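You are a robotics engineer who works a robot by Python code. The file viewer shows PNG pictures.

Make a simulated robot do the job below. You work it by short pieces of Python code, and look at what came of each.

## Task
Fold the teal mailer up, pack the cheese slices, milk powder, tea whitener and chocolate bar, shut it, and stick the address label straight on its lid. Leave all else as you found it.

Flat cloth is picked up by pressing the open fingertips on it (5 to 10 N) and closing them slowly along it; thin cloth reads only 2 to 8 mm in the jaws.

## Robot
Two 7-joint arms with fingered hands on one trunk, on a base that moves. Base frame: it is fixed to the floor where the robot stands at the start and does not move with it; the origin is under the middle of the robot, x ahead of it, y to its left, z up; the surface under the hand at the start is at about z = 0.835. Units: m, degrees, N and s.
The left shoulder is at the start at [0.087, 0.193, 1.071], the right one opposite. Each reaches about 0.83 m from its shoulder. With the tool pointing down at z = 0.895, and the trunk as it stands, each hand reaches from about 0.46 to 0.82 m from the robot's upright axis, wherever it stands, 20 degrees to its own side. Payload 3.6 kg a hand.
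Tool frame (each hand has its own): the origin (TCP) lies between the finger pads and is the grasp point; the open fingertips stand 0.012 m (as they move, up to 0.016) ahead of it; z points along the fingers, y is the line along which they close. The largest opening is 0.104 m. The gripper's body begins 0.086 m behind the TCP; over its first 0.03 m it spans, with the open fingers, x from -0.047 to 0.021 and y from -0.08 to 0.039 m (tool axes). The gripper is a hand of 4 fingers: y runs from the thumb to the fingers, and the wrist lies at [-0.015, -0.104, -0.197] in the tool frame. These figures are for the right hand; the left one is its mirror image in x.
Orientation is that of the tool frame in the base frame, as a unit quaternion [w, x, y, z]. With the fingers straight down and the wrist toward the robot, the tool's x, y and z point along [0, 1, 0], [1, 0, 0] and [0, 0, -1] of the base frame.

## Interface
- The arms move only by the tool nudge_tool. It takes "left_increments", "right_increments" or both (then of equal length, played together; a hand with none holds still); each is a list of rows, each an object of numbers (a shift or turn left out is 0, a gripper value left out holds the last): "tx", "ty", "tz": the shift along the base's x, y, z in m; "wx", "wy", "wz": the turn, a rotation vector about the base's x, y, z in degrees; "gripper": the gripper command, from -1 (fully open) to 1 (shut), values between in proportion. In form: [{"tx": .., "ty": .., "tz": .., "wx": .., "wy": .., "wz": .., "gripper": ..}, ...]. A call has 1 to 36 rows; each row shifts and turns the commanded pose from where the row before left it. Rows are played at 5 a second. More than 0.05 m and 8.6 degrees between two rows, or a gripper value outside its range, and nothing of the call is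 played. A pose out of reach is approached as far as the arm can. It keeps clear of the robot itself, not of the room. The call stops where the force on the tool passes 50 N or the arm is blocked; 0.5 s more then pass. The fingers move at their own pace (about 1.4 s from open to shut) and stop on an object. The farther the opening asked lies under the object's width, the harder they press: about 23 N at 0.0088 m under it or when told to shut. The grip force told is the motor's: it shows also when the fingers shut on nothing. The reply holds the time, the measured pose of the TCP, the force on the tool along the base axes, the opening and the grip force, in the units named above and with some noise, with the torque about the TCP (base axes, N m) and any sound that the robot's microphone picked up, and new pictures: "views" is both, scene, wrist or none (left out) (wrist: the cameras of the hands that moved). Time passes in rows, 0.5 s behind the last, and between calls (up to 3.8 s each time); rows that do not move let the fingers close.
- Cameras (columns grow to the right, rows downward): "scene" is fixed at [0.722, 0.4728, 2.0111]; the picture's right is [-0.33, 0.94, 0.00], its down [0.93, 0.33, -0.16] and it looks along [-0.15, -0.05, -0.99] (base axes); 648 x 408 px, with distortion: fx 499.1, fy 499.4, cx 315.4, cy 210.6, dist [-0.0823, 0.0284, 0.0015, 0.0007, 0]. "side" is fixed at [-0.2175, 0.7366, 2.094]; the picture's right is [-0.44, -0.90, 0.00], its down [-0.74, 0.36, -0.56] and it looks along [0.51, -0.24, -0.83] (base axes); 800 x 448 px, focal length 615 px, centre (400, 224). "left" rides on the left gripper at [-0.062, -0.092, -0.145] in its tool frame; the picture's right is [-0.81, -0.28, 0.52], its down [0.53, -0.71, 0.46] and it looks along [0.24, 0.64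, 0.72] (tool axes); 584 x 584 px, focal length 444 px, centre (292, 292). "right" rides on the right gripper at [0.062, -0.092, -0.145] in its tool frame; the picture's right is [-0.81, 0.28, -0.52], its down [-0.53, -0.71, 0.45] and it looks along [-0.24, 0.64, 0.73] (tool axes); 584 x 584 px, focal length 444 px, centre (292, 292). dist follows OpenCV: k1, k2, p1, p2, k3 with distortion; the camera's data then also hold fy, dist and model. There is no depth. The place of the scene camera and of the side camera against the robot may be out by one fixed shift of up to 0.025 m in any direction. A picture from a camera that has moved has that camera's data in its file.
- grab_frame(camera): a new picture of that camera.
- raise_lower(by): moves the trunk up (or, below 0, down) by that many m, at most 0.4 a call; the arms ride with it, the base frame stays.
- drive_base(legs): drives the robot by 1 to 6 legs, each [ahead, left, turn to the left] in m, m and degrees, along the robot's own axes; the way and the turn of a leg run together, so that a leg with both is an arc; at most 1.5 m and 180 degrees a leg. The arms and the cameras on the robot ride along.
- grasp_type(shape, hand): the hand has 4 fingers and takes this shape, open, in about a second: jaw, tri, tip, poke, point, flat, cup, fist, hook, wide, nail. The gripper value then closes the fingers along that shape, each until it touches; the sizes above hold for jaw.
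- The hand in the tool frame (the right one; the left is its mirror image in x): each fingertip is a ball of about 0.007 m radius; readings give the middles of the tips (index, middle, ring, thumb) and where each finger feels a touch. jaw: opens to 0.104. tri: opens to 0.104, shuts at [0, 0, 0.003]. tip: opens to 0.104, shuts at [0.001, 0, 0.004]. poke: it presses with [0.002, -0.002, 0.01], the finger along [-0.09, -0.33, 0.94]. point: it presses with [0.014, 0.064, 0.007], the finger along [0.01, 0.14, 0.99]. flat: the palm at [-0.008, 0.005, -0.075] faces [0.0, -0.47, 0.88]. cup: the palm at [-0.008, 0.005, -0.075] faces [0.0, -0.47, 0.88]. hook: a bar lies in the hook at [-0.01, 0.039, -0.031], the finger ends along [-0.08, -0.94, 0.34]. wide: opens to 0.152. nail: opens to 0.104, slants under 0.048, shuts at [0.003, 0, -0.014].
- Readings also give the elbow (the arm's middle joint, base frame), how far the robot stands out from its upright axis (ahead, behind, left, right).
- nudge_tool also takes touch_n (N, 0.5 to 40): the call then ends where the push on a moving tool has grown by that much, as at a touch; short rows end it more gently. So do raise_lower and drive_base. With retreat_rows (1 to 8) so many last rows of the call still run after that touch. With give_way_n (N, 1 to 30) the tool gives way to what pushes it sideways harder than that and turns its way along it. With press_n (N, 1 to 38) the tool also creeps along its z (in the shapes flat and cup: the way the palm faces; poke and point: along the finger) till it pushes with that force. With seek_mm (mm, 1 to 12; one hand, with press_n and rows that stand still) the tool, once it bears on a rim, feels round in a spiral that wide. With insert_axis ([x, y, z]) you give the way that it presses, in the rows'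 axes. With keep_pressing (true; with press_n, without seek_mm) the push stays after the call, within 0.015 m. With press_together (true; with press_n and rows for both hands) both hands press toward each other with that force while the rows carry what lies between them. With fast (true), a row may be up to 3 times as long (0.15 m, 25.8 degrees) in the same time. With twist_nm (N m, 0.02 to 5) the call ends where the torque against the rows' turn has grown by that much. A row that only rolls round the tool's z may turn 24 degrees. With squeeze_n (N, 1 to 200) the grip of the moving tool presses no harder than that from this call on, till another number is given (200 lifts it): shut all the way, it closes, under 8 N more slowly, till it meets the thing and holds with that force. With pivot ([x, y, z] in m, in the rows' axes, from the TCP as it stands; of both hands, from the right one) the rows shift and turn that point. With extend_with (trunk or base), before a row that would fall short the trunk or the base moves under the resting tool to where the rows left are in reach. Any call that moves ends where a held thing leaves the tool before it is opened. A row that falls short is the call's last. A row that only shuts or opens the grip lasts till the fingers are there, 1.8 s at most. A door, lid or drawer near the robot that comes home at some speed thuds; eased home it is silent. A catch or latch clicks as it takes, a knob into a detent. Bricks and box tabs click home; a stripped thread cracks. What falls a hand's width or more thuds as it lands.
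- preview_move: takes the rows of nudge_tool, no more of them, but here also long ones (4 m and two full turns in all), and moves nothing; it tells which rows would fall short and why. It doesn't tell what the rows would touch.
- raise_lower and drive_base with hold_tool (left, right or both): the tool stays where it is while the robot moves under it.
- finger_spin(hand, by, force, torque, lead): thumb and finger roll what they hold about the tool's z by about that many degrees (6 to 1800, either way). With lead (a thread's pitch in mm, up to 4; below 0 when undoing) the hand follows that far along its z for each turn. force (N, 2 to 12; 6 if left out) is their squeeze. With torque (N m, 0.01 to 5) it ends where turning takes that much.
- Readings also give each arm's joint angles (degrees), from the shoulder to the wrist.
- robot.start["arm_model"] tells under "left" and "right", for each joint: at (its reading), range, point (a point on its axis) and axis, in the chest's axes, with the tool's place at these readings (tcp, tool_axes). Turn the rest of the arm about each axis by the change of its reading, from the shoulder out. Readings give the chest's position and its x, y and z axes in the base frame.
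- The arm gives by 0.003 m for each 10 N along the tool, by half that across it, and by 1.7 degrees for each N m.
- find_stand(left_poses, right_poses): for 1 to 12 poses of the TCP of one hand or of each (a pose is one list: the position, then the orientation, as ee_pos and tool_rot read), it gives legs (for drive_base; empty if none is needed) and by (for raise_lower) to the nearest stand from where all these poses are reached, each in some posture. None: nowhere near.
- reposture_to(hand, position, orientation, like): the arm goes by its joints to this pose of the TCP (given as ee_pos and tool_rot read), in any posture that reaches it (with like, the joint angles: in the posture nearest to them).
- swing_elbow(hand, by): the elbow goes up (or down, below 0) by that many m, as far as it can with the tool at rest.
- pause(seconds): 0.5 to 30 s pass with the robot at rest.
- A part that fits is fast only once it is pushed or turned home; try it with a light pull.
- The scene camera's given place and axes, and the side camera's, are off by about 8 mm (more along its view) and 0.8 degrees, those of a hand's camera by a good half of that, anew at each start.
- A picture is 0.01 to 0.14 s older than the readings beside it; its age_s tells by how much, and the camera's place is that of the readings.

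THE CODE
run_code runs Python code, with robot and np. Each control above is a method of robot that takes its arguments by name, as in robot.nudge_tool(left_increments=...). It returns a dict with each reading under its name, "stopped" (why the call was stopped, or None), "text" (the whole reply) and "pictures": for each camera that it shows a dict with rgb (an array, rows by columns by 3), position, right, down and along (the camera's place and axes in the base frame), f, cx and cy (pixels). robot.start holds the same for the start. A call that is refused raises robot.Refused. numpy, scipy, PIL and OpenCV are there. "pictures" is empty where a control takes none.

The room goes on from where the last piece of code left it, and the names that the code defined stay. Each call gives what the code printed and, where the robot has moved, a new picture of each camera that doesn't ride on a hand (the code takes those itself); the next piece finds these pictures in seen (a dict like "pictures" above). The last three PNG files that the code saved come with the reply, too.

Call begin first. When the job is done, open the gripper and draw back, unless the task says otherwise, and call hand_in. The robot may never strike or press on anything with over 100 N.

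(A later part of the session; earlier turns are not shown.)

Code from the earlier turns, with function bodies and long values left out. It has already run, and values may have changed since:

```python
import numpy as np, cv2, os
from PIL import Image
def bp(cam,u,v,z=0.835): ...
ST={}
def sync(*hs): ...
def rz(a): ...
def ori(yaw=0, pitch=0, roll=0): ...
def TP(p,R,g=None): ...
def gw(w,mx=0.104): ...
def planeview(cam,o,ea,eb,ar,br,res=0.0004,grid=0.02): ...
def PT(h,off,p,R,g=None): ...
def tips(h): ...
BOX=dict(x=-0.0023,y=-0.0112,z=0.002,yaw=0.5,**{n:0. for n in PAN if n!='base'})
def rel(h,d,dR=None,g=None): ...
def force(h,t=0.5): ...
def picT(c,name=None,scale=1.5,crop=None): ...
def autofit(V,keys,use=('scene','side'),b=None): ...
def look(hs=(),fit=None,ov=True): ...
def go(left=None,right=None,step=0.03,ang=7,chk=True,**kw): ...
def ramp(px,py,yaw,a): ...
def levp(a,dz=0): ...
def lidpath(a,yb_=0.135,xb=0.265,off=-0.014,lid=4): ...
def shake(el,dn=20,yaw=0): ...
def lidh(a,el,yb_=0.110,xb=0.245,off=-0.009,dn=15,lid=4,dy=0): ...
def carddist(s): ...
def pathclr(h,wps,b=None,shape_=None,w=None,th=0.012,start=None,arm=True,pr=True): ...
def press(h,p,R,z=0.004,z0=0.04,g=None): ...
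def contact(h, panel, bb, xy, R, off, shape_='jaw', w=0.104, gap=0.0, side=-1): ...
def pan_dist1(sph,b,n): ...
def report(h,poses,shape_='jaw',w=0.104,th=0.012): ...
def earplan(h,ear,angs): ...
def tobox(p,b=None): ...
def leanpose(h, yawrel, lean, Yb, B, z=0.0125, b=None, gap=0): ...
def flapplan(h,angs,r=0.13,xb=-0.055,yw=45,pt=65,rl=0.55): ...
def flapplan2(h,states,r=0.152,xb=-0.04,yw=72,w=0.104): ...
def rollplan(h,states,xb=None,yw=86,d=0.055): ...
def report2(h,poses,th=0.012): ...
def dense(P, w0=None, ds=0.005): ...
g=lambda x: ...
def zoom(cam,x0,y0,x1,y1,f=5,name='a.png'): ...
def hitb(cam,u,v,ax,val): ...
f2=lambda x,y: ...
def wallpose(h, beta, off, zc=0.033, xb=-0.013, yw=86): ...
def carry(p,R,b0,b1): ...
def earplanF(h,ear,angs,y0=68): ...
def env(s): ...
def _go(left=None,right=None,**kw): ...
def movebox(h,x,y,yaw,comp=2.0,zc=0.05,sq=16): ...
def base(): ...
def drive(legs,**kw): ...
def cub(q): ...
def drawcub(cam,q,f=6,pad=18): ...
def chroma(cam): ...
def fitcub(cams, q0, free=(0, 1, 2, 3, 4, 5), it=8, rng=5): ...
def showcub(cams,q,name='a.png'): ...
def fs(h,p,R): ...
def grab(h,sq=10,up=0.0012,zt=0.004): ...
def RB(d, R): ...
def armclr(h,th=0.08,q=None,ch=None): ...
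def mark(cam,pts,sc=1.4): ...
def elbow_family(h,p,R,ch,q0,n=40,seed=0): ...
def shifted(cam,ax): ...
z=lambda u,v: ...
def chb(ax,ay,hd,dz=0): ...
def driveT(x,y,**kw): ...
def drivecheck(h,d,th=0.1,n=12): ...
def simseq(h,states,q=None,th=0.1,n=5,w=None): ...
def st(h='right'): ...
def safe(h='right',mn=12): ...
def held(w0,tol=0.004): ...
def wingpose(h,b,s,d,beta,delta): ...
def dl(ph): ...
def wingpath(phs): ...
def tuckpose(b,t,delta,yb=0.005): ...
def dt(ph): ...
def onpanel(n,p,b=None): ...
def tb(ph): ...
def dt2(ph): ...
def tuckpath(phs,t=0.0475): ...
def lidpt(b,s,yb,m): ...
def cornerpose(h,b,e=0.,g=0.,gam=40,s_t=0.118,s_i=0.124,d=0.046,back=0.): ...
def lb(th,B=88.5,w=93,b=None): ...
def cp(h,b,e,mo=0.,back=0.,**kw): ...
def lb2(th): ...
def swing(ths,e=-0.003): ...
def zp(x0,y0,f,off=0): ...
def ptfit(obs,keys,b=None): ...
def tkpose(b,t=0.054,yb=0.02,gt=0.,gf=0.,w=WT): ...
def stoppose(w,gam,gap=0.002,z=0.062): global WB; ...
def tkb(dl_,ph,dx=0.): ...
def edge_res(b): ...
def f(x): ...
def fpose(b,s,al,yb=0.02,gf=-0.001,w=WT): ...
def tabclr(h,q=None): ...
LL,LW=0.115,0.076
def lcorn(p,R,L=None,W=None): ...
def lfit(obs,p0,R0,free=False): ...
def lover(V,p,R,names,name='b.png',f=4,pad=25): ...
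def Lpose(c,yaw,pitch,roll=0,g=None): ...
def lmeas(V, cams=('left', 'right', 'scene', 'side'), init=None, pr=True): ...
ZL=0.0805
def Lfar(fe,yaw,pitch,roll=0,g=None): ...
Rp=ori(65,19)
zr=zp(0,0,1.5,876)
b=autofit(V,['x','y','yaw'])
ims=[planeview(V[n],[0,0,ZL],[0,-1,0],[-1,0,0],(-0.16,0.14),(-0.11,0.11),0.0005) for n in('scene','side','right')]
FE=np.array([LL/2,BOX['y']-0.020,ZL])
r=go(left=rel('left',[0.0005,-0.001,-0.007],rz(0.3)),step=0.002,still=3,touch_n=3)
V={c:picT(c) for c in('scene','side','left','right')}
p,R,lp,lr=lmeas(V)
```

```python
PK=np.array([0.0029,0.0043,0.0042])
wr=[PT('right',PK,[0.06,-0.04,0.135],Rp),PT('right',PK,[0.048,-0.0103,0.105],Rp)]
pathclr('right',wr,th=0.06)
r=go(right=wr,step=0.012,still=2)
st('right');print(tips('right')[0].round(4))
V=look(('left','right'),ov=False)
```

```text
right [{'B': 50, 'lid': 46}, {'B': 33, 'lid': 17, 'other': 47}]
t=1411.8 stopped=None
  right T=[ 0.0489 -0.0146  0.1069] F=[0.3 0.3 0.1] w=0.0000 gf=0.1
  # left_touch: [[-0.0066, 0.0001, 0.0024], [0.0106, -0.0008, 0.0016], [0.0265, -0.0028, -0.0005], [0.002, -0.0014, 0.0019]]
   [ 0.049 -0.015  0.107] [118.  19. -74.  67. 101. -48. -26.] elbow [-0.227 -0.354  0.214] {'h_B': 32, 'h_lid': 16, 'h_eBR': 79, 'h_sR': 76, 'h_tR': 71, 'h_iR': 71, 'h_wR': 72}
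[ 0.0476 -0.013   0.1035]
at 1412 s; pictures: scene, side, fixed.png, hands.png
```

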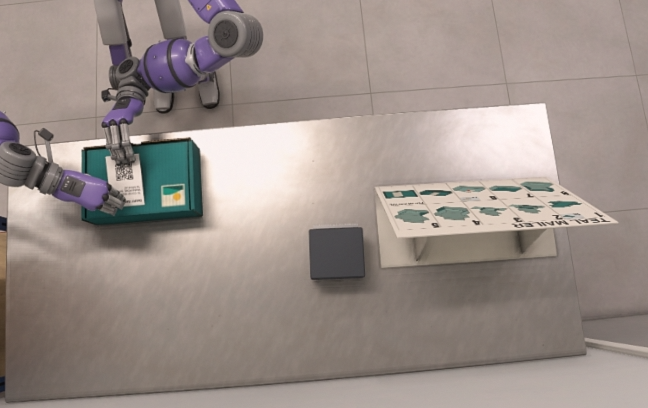

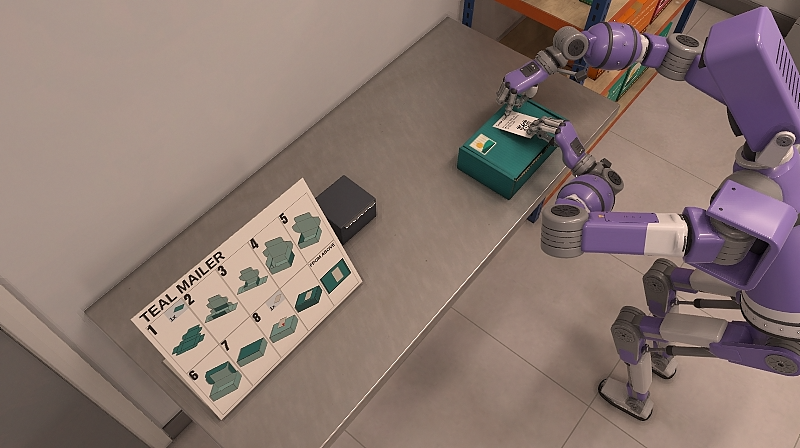

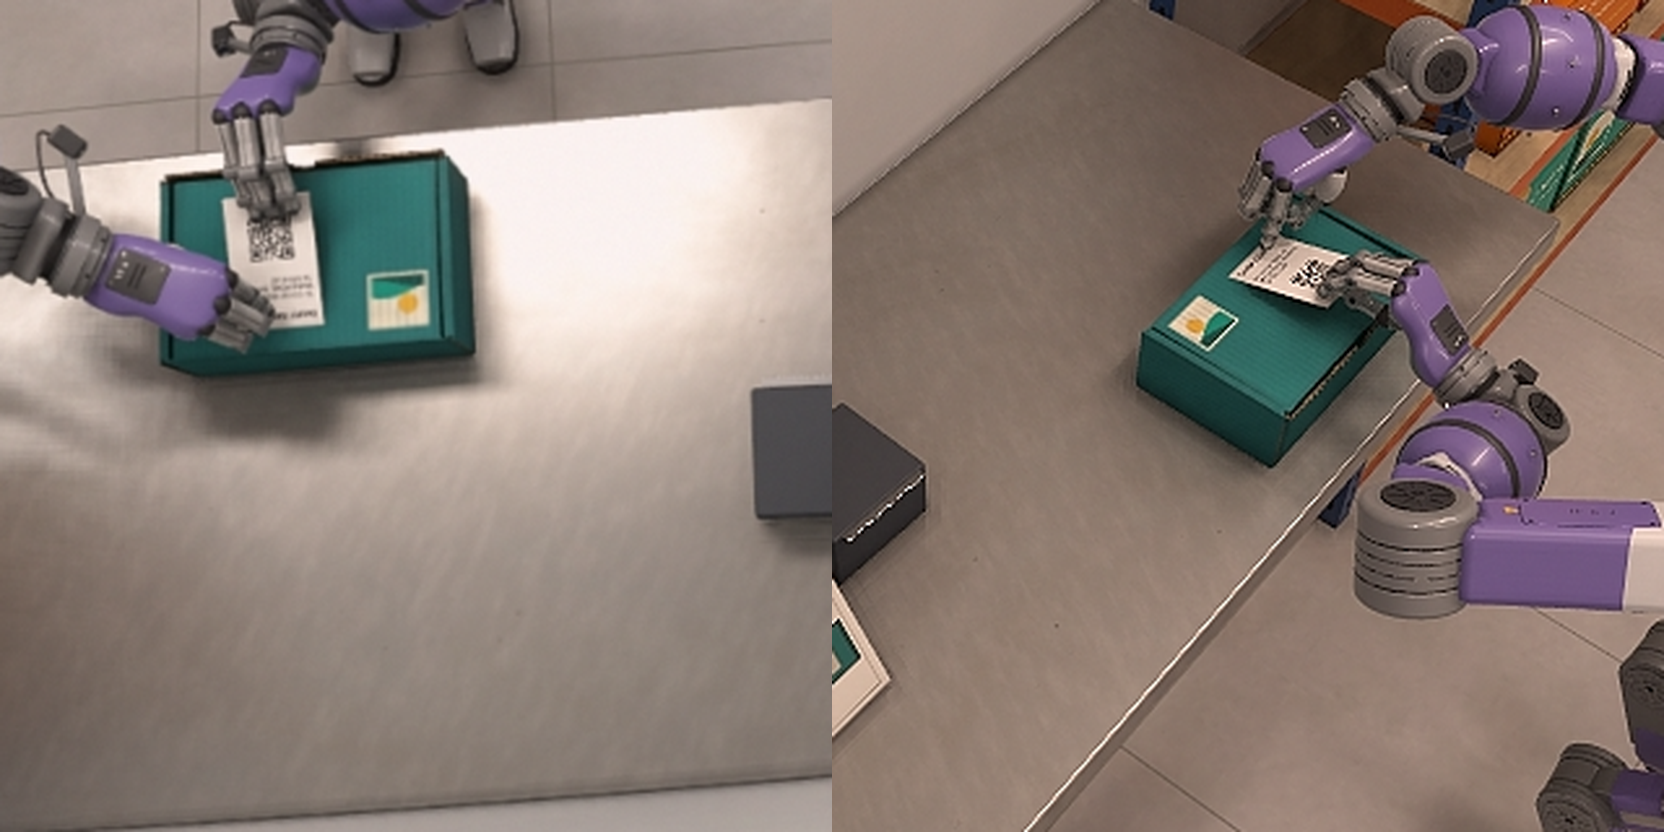

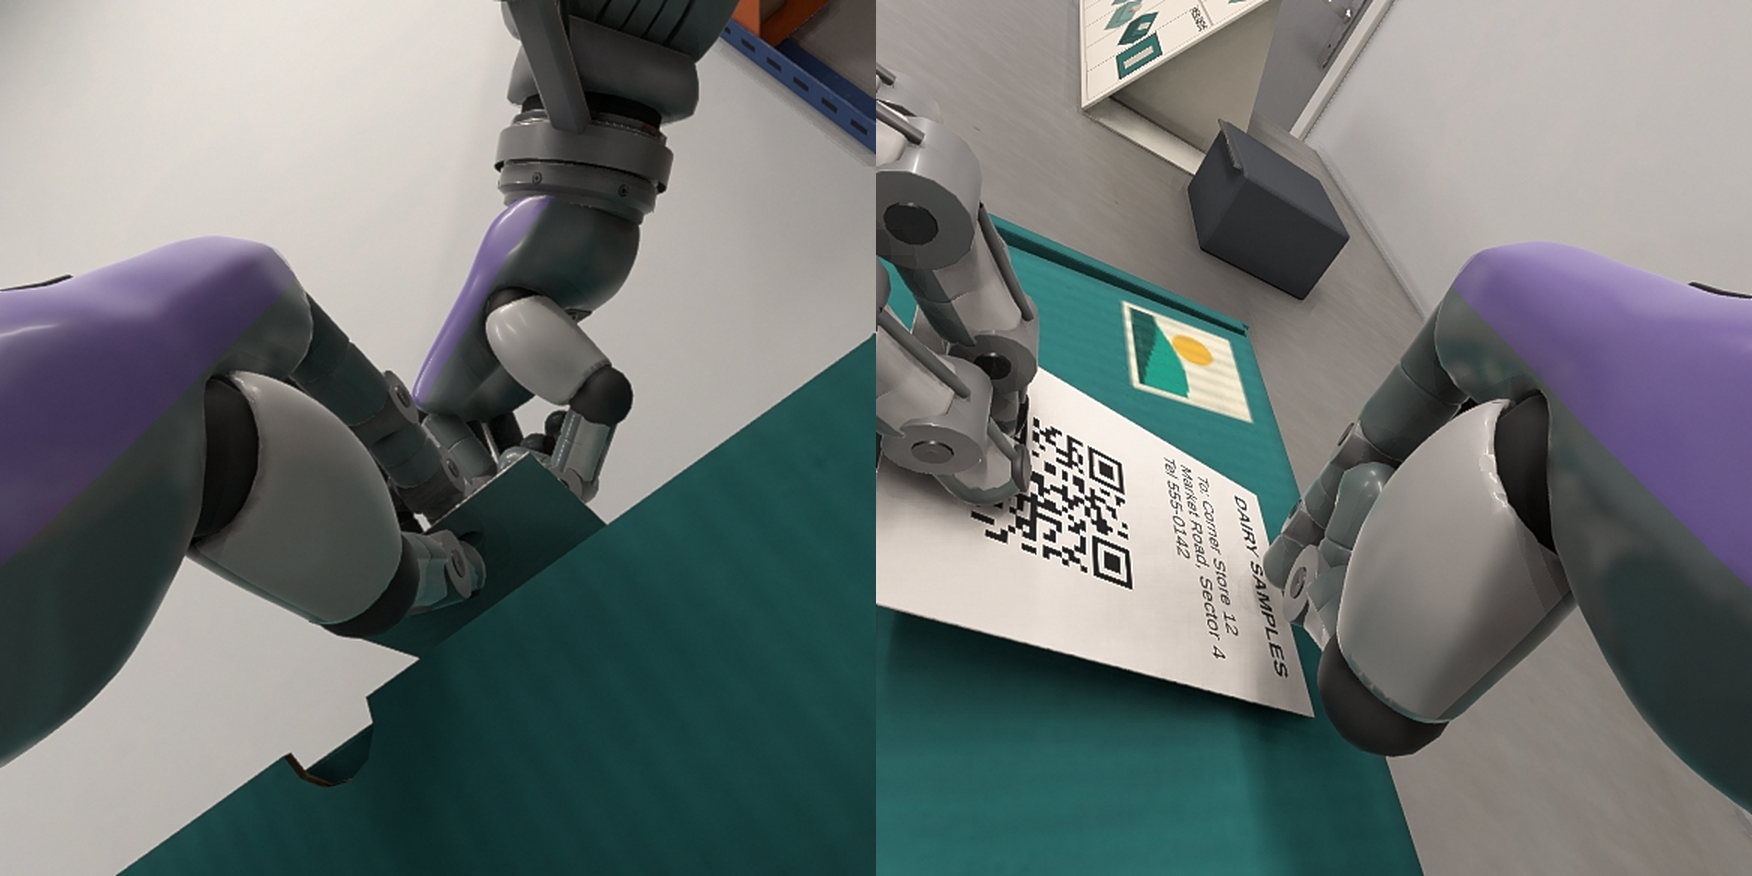

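```python
r=go(right=rel('right',[0,0.0015,-0.017]),step=0.002,touch_n=1.5)
print(r['stopped'],tips('right')[0].round(4))
r=go(right=rel('right',[0,0,0]),still=5,press_n=3,keep_pressing=True)
print(r['stopped'],tips('right')[0].round(4),ST.get('right_touch'))
V=look(('left','right'),ov=False)
```

```text
t=1413.9 stopped=stopped in row 8 (right hand): the force on the tool changed by as much as was asked; the commanded pose now lies on the row's line, as far along as the tool got
  right T=[ 0.0476 -0.0138  0.0979] F=[0.4 0.  0.7] w=0.0000 gf=0.0
  # left_touch: [[-0.007, -0.0001, 0.0023], [0.0096, -0.0009, 0.0016], [0.0267, -0.0029, -0.0003], [0.0006, -0.0011, 0.0029]]
  # right_touch: [[0.0042, -0.0028, 0.0072], -, -, -]
  # stopped in row 8 (right hand): the force on the tool changed by as much as was asked; the commanded pose now lies on the row's line, as far along as the tool got
stopped in row 8 (right hand): the force on the tool changed by as much as was asked; the commanded pose now lies on the row's line, as far along as the tool got [ 0.0447 -0.0125  0.0949]
t=1415.6 stopped=None
  right T=[ 0.0474 -0.014   0.096 ] F=[0.4 0.5 2.6] w=0.0000 gf=0.1
  # left_touch: [[-0.007, -0.0004, 0.0032], [0.0096, -0.0013, 0.0027], [0.0278, -0.0033, -0.0008], [-0.0002, -0.001, 0.0031]]
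  # right_touch: [[0.0035, 0.0038, 0.0112], -, -, -]
None [ 0.0475 -0.0101  0.0929] [[0.0035, 0.0038, 0.0112], None, None, None]
at 1416 s; pictures: scene, side, fixed.png, hands.png
```

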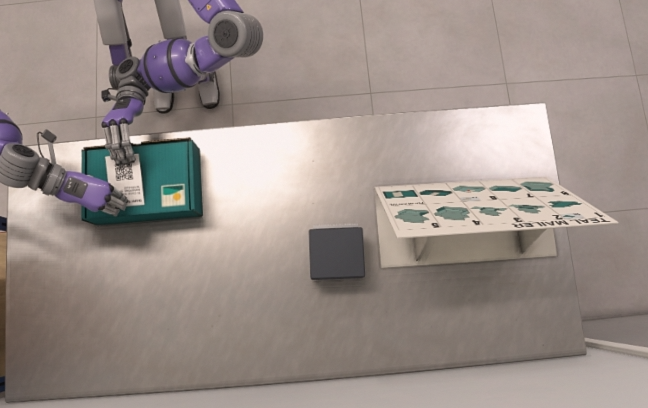

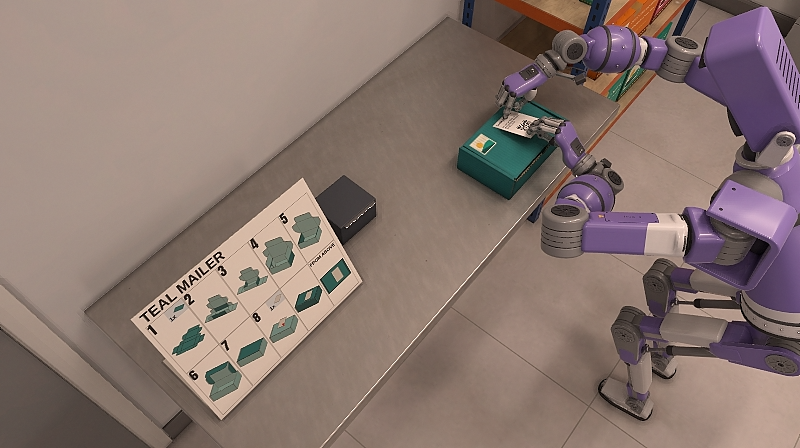

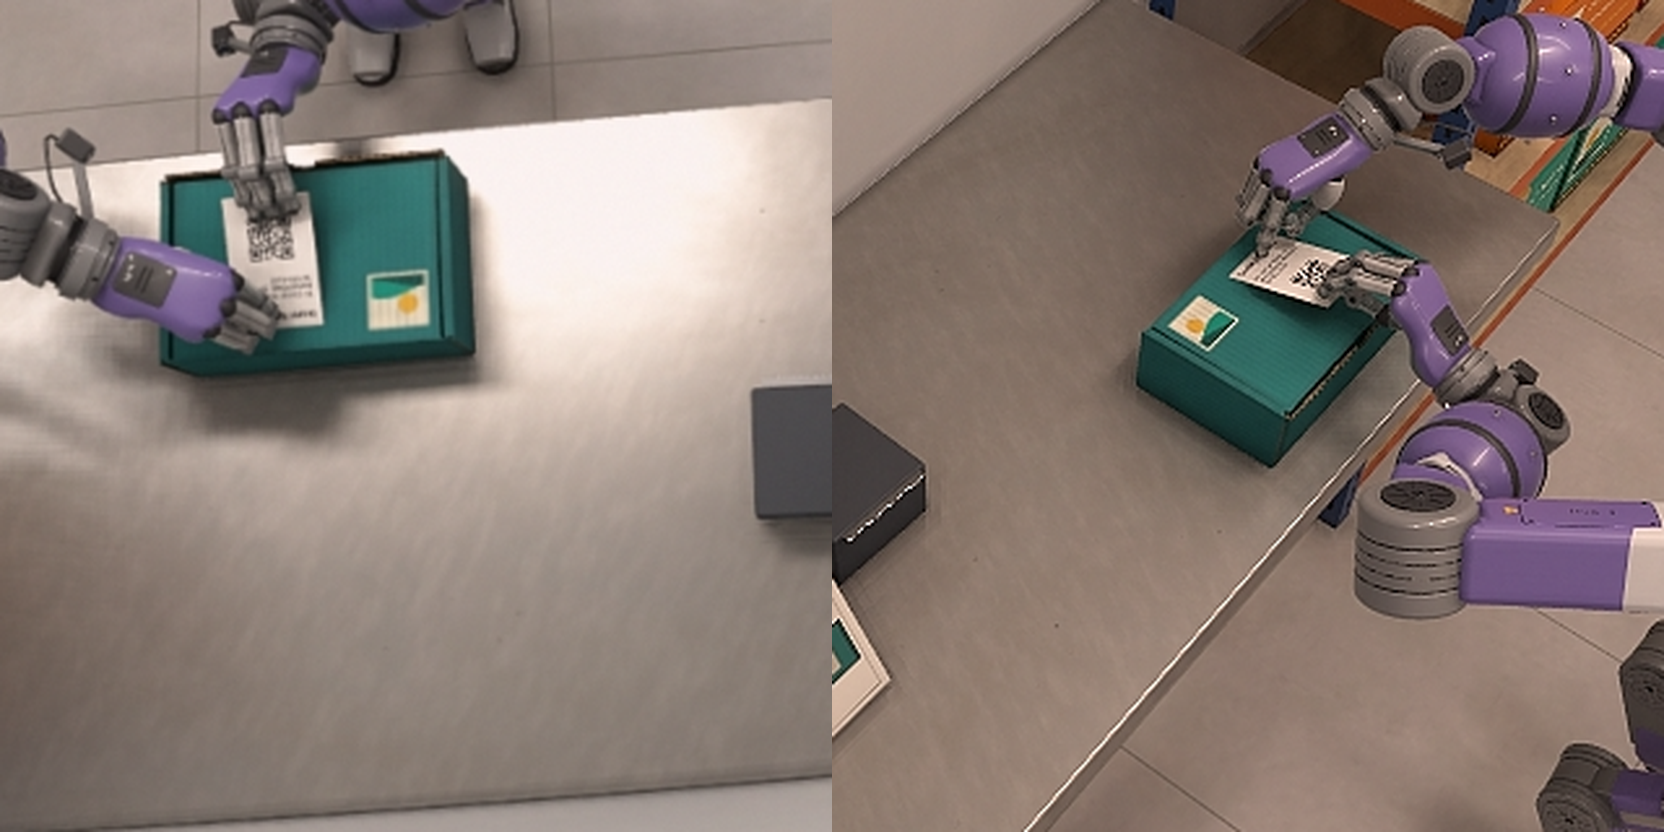

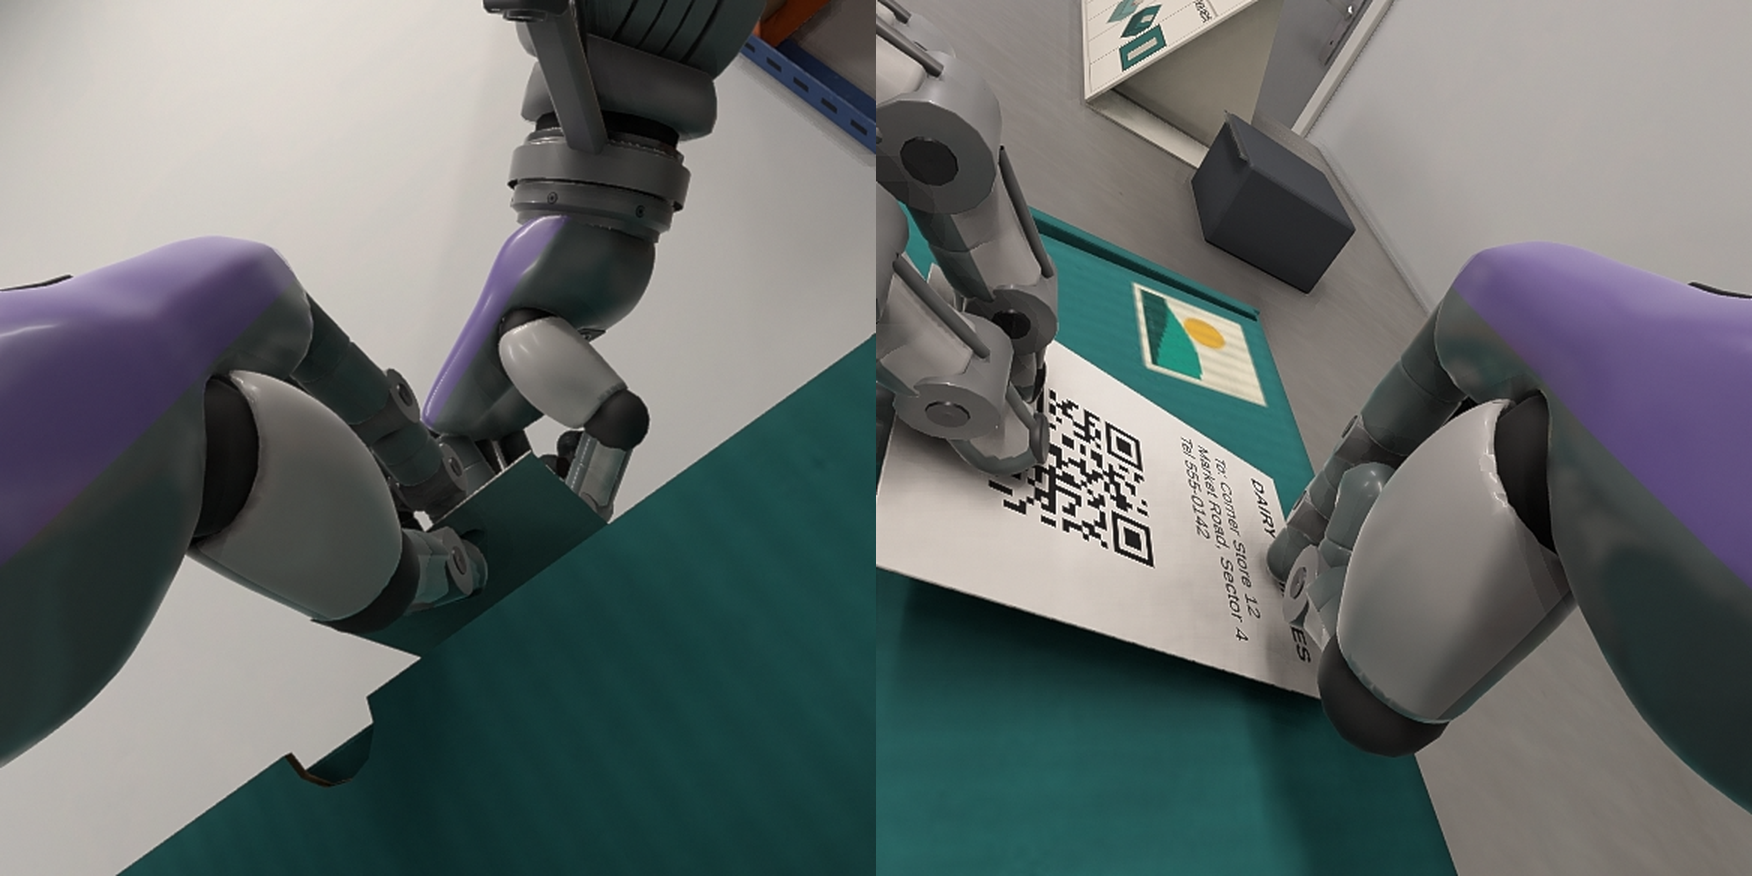

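```python
r=go(left=rel('left',[0,0,0.001],g=gw(0.010)),still=4)
print(force('right'),tips('left').round(4),ST.get('left_touch'))
V=look(('left','right'),ov=False)
p,R,_,_=lmeas(V,init=(p,R))
```

```text
t=1417.1 stopped=None
  left T=[-0.0384 -0.0086  0.1144] F=[-0.   0.  -0.2] w=0.0112 gf=0.0
  # left_touch: [-, -, -, [0.0002, -0.0055, 0.002]]
  # right_touch: [[0.0056, -0.0026, 0.0074], -, -, -]
[0.38350761 0.37285642 2.5       ] [[-0.033  -0.0163  0.1225]
 [-0.0339  0.0012  0.1245]
 [-0.0366  0.0178  0.1249]
 [-0.0387 -0.0082  0.103 ]] [None, None, None, [0.0, -0.0042, 0.002]]
label [-0.0002 -0.0113  0.0977] [-1.4 14.2  0.7] n {'left': 14, 'right': 44, 'scene': 47, 'side': 46} med 0.36 | in tool: NE [-0.0017 -0.0075 -0.0158] [-2.3 -3.  -4.6]
at 1418 s; pictures: scene, side, fixed.png, hands.png
```

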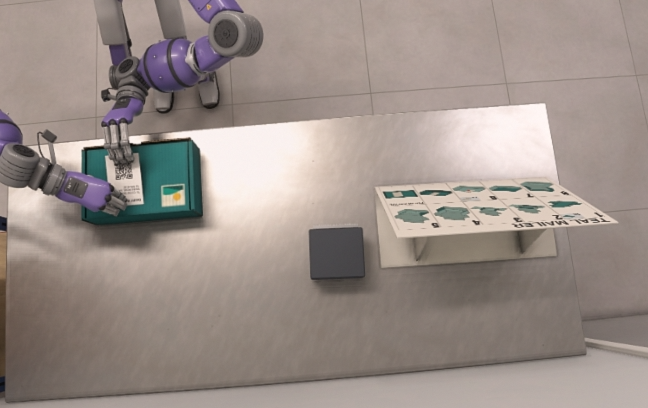

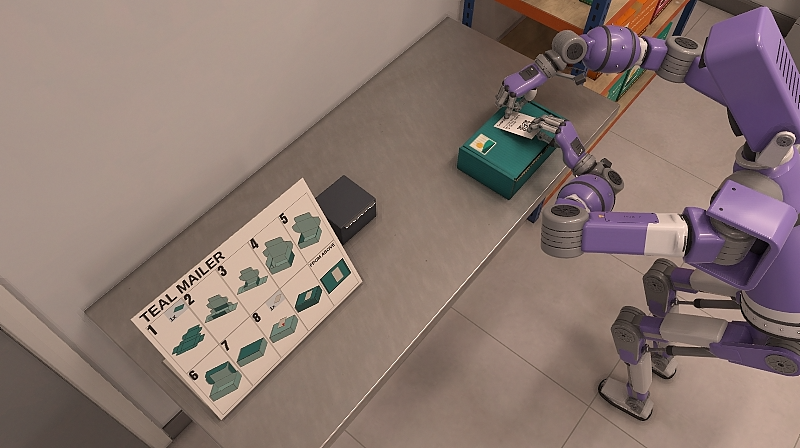

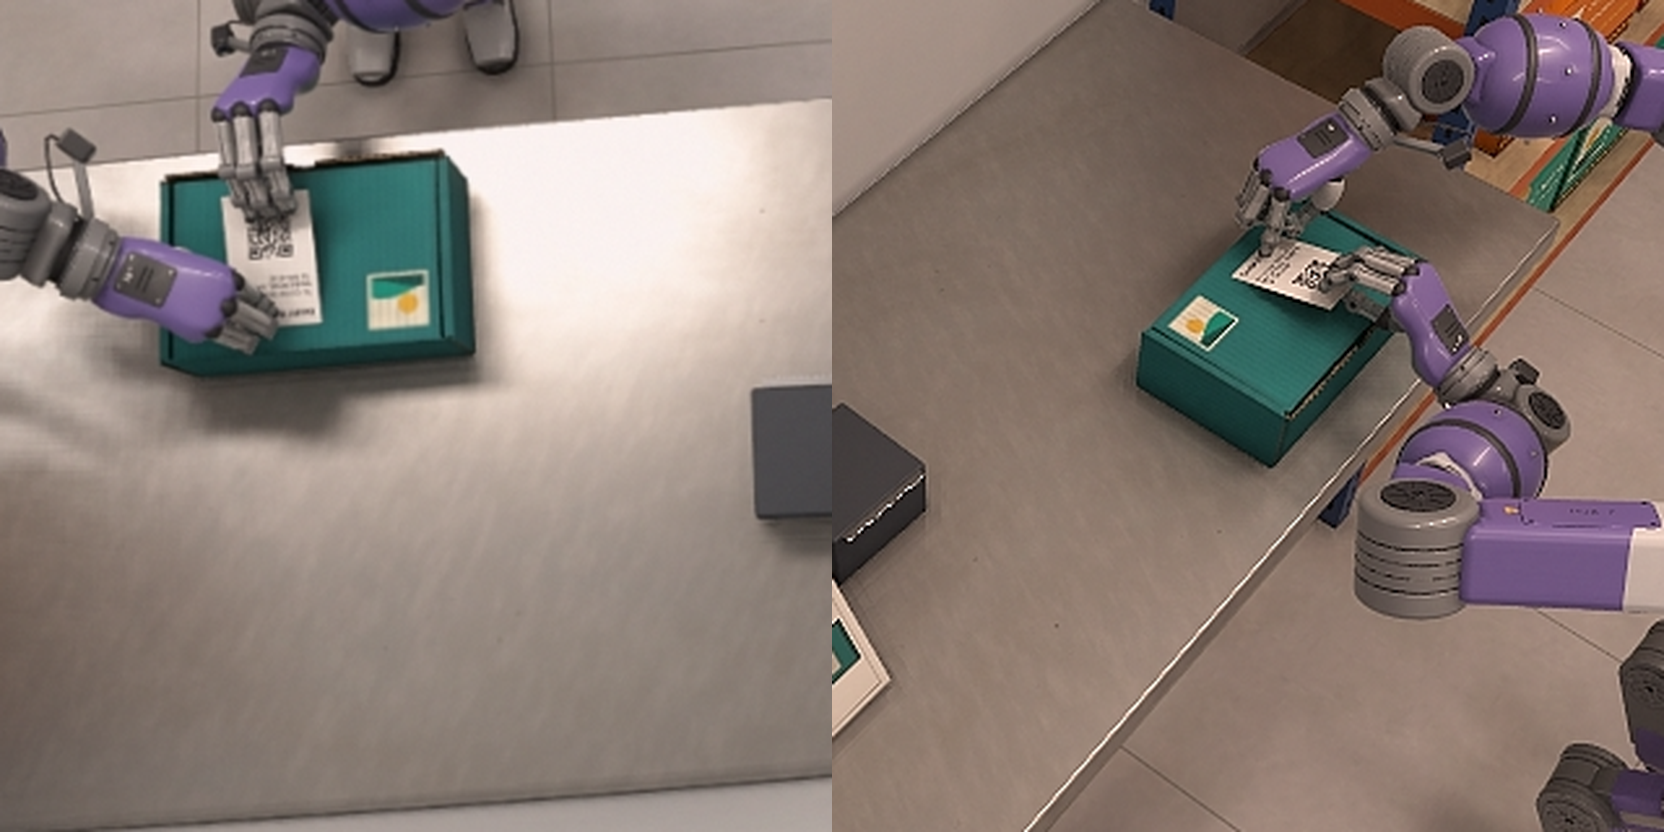

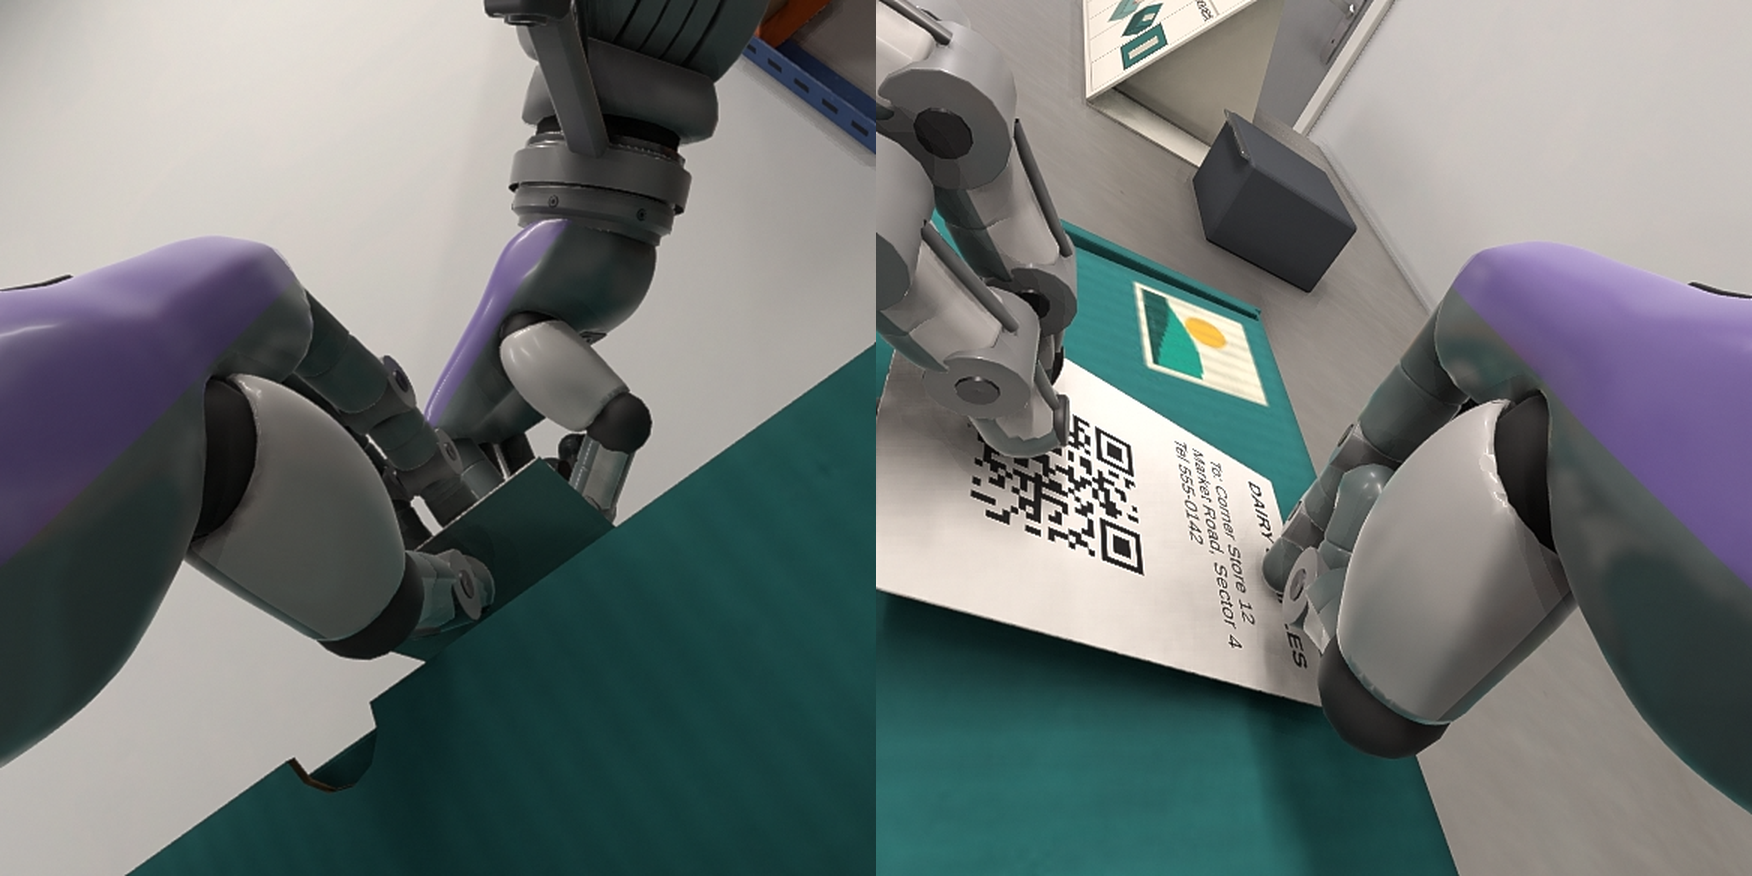

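```python
r=go(left=rel('left',[-0.012,-0.001,-0.002]),step=0.002,still=1)
V={c:picT(c) for c in('scene','side','right')}
p,R,_,_=lmeas(V,('scene','side','right'),init=(p,R));print(force('right'))
r=go(left=rel('left',[-0.025,0,-0.003]),step=0.002,still=3)
print(force('right'),ST.get('left_touch'),r['text'][-300:])
V=look(('left','right'),ov=False)
```

```text
t=1419.7 stopped=None
  left T=[-0.0499 -0.0098  0.1124] F=[ 0.4 -0.5  0.2] w=0.0087 gf=0.0
  # right_touch: [[0.0041, 0.0041, 0.0108], -, -, -]
label [ 0.0002 -0.0119  0.0953] [-0.9 12.1  0.4] n {'scene': 48, 'side': 47, 'right': 41} med 0.27 | in tool: NE [-0.0018 -0.0065 -0.0044] [-1.7 -4.9 -5. ]
[0.68742608 0.22010314 3.21      ]
t=1423.9 stopped=None
  left T=[-0.0759 -0.0099  0.109 ] F=[-0.1  0.1 -0. ] w=0.0102 gf=0.1
  # right_touch: [[0.0053, 0.0037, 0.0109], -, -, -]
[-0.51320023 -1.02957541  3.1       ] [None, None, None, [0.0, -0.0042, 0.002]] ut the tool's z of: [100.0, -150.0]
trunk travel left (down, up): [-0.301, 0.235]
robot x, y, heading: [0.1126, -0.3583, 25.0]
stands out: [0.71, 0.284, 0.439, 0.344]
chest position: [0.1763, -0.3296, 1.0813]
chest axes: [[0.7482, 0.3518, -0.5625], [-0.4254, 0.905, 0.0001], [0.5091, 0.2392, 0.8268]]
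at 1424 s; pictures: scene, side, fixed.png, hands.png
```

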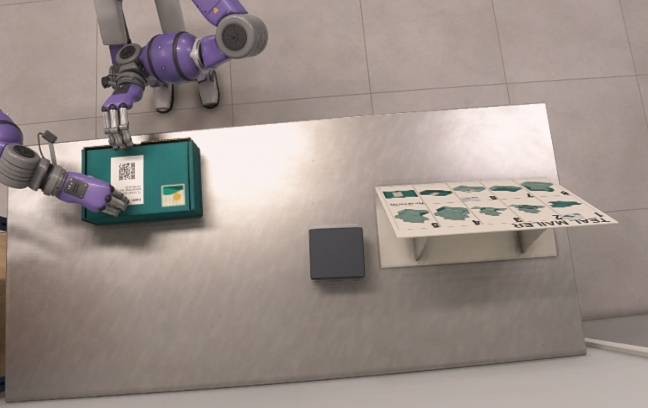

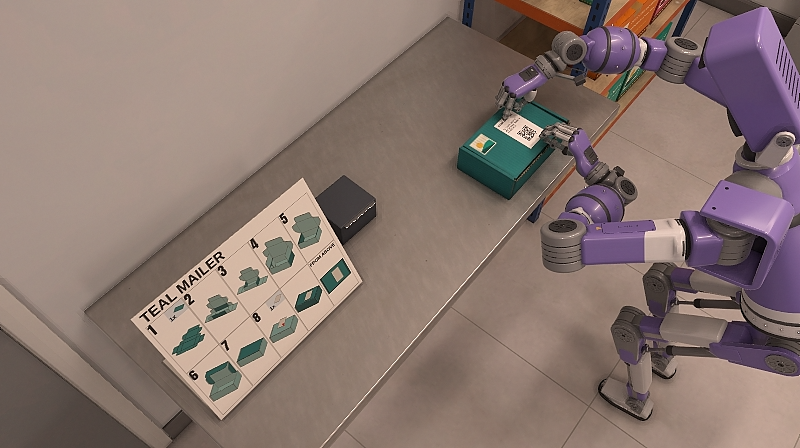

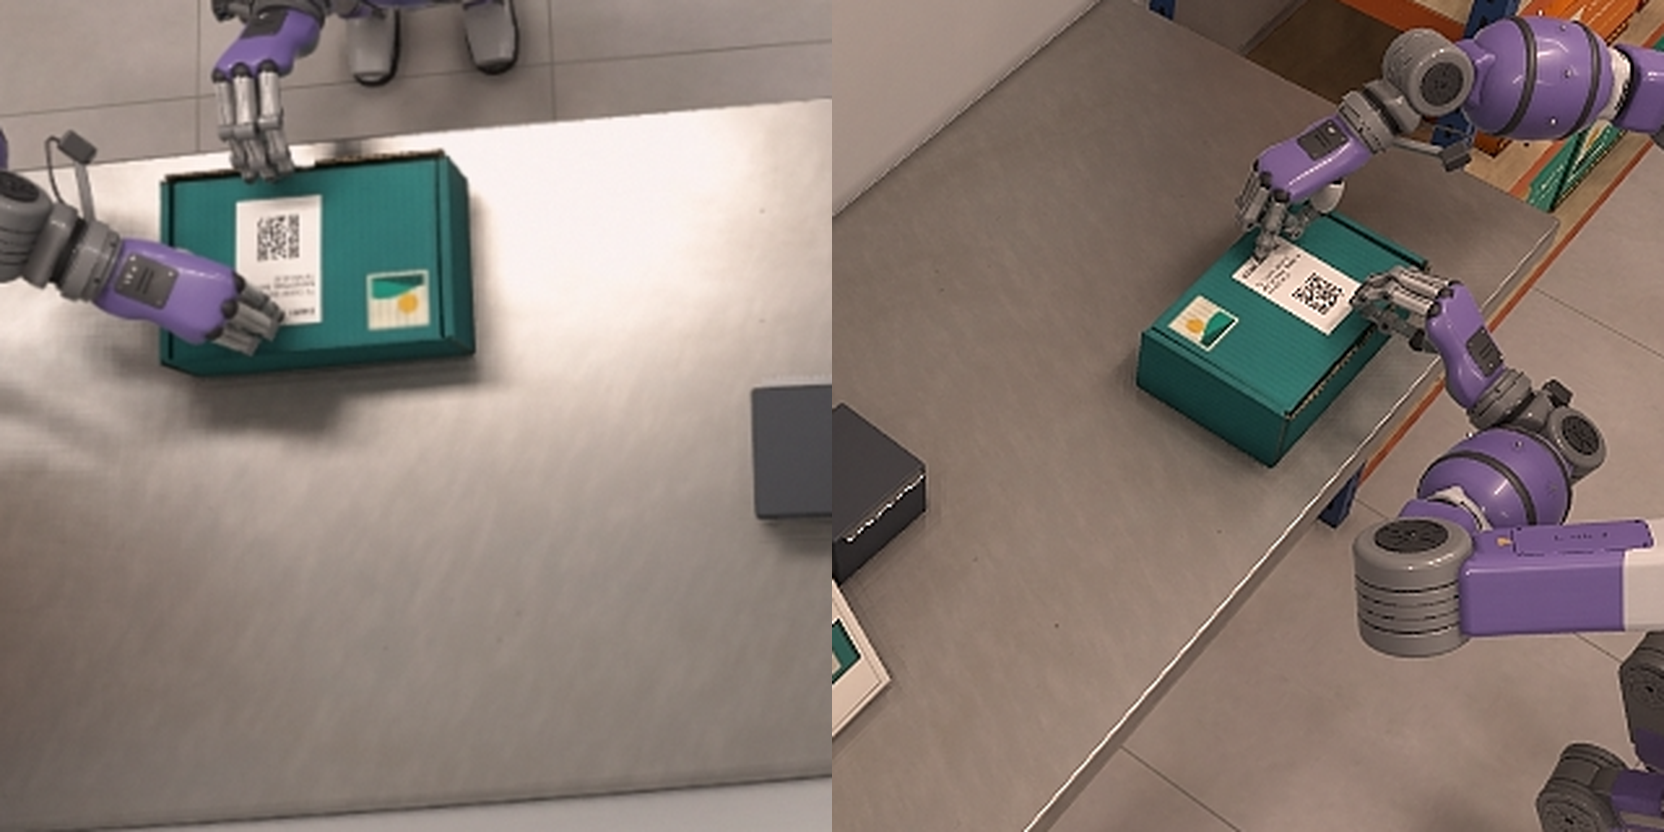

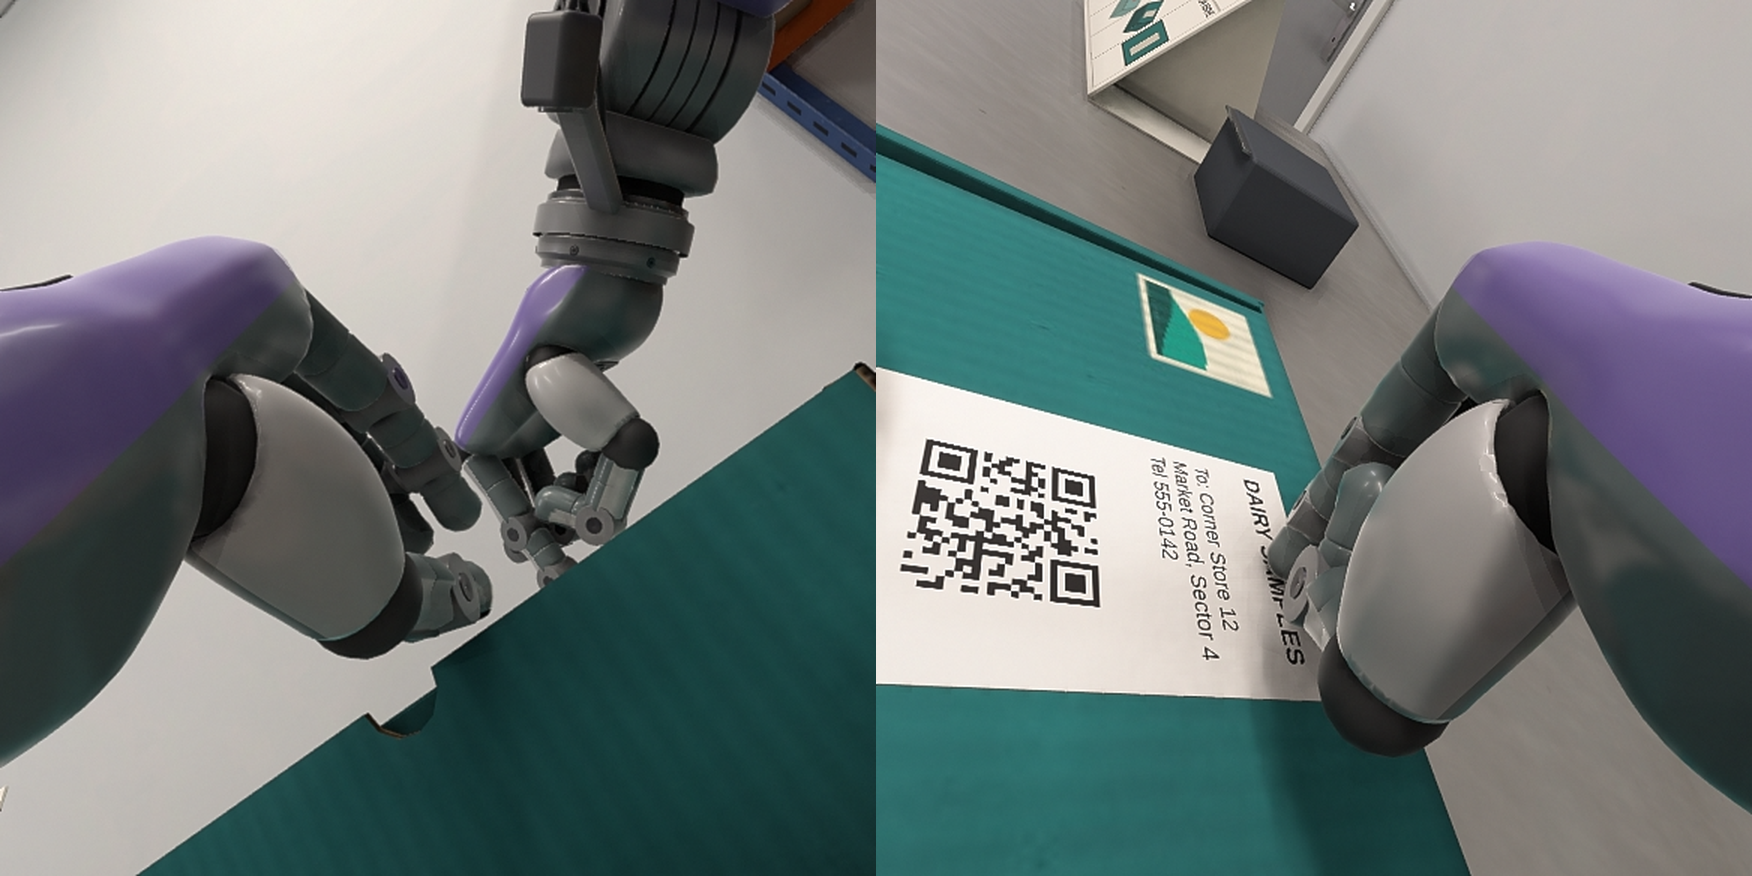

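```python
p,R,_,_=lmeas(V,('scene','side','right'),init=(np.array([-0.002,-0.011,0.083]),rz(-1.5)))
wl=[rel('left',[-0.005,0.0,0.04]),TP([-0.05,0.10,0.2],ori(-15,45)),TP([-0.03,0.17,0.22],ori(-30,22))]
pathclr('left',wl,th=0.03)
r=go(left=wl,step=0.02,still=1);st('left')
sync()
r=go(right=rel('right',[0,0,0.02]),step=0.005)
r=go(right=TP([0.05,-0.09,0.17],ori(55,15)),step=0.02,still=2);st('right')
V=look(('left','right'),ov=False)
p,R,_,_=lmeas(V,('scene','side','right'),init=(p,R))
ims=[planeview(V[n],[0,0,0.082],[0,-1,0],[-1,0,0],(-0.16,0.14),(-0.11,0.11),0.0004) for n in('scene','side','right','left')]
Image.fromarray(np.vstack([np.hstack(ims[:2]),np.hstack(ims[2:])])).save('a.png')
```

```text
label [-0.0021 -0.0125  0.0815] [-1.2 -2.   0.4] n {'scene': 48, 'side': 49, 'right': 38} med 0.27 | in tool: NE [-0.0044 -0.023   0.0239] [ -0.7 -19.1  -5.3]
left [{'F': 18, 'lid': 19, 'tuck': 19}, {}, {}]
t=1427.7 stopped=None
  left T=[-0.0291  0.171   0.2214] F=[-0.3  0.3  0.1] w=0.0103 gf=0.1
  # right_touch: [[0.0054, 0.0031, 0.0114], -, -, -]
   [-0.029  0.171  0.221] [ 152.   72. -100.  104.  100.  -45.    3.] elbow [-0.418  0.396  0.291] {}
t=1429.0 stopped=None
  right T=[ 0.0488 -0.0142  0.1111] F=[-0.5  0.1  0.2] w=0.0000 gf=0.0
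t=1430.4 stopped=None
  right T=[ 0.05   -0.0894  0.1703] F=[ 0.2 -0.1 -0.2] w=0.0000 gf=0.0
   [ 0.05  -0.089  0.17 ] [127.  28. -75.  73.  98. -55. -12.] elbow [-0.239 -0.398  0.253] {'post': 72, 'h_lid': 79}
label [-0.0023 -0.0127  0.0822] [-1.3 -2.3  0.3] n {'scene': 54, 'side': 25, 'right': 44} med 0.24 | in tool: NE [-0.1736  0.0073  0.1548] [ 58.9 -55.8 -52.5]
at 1430 s; pictures: scene, side, fixed.png, hands.png, a.png
```

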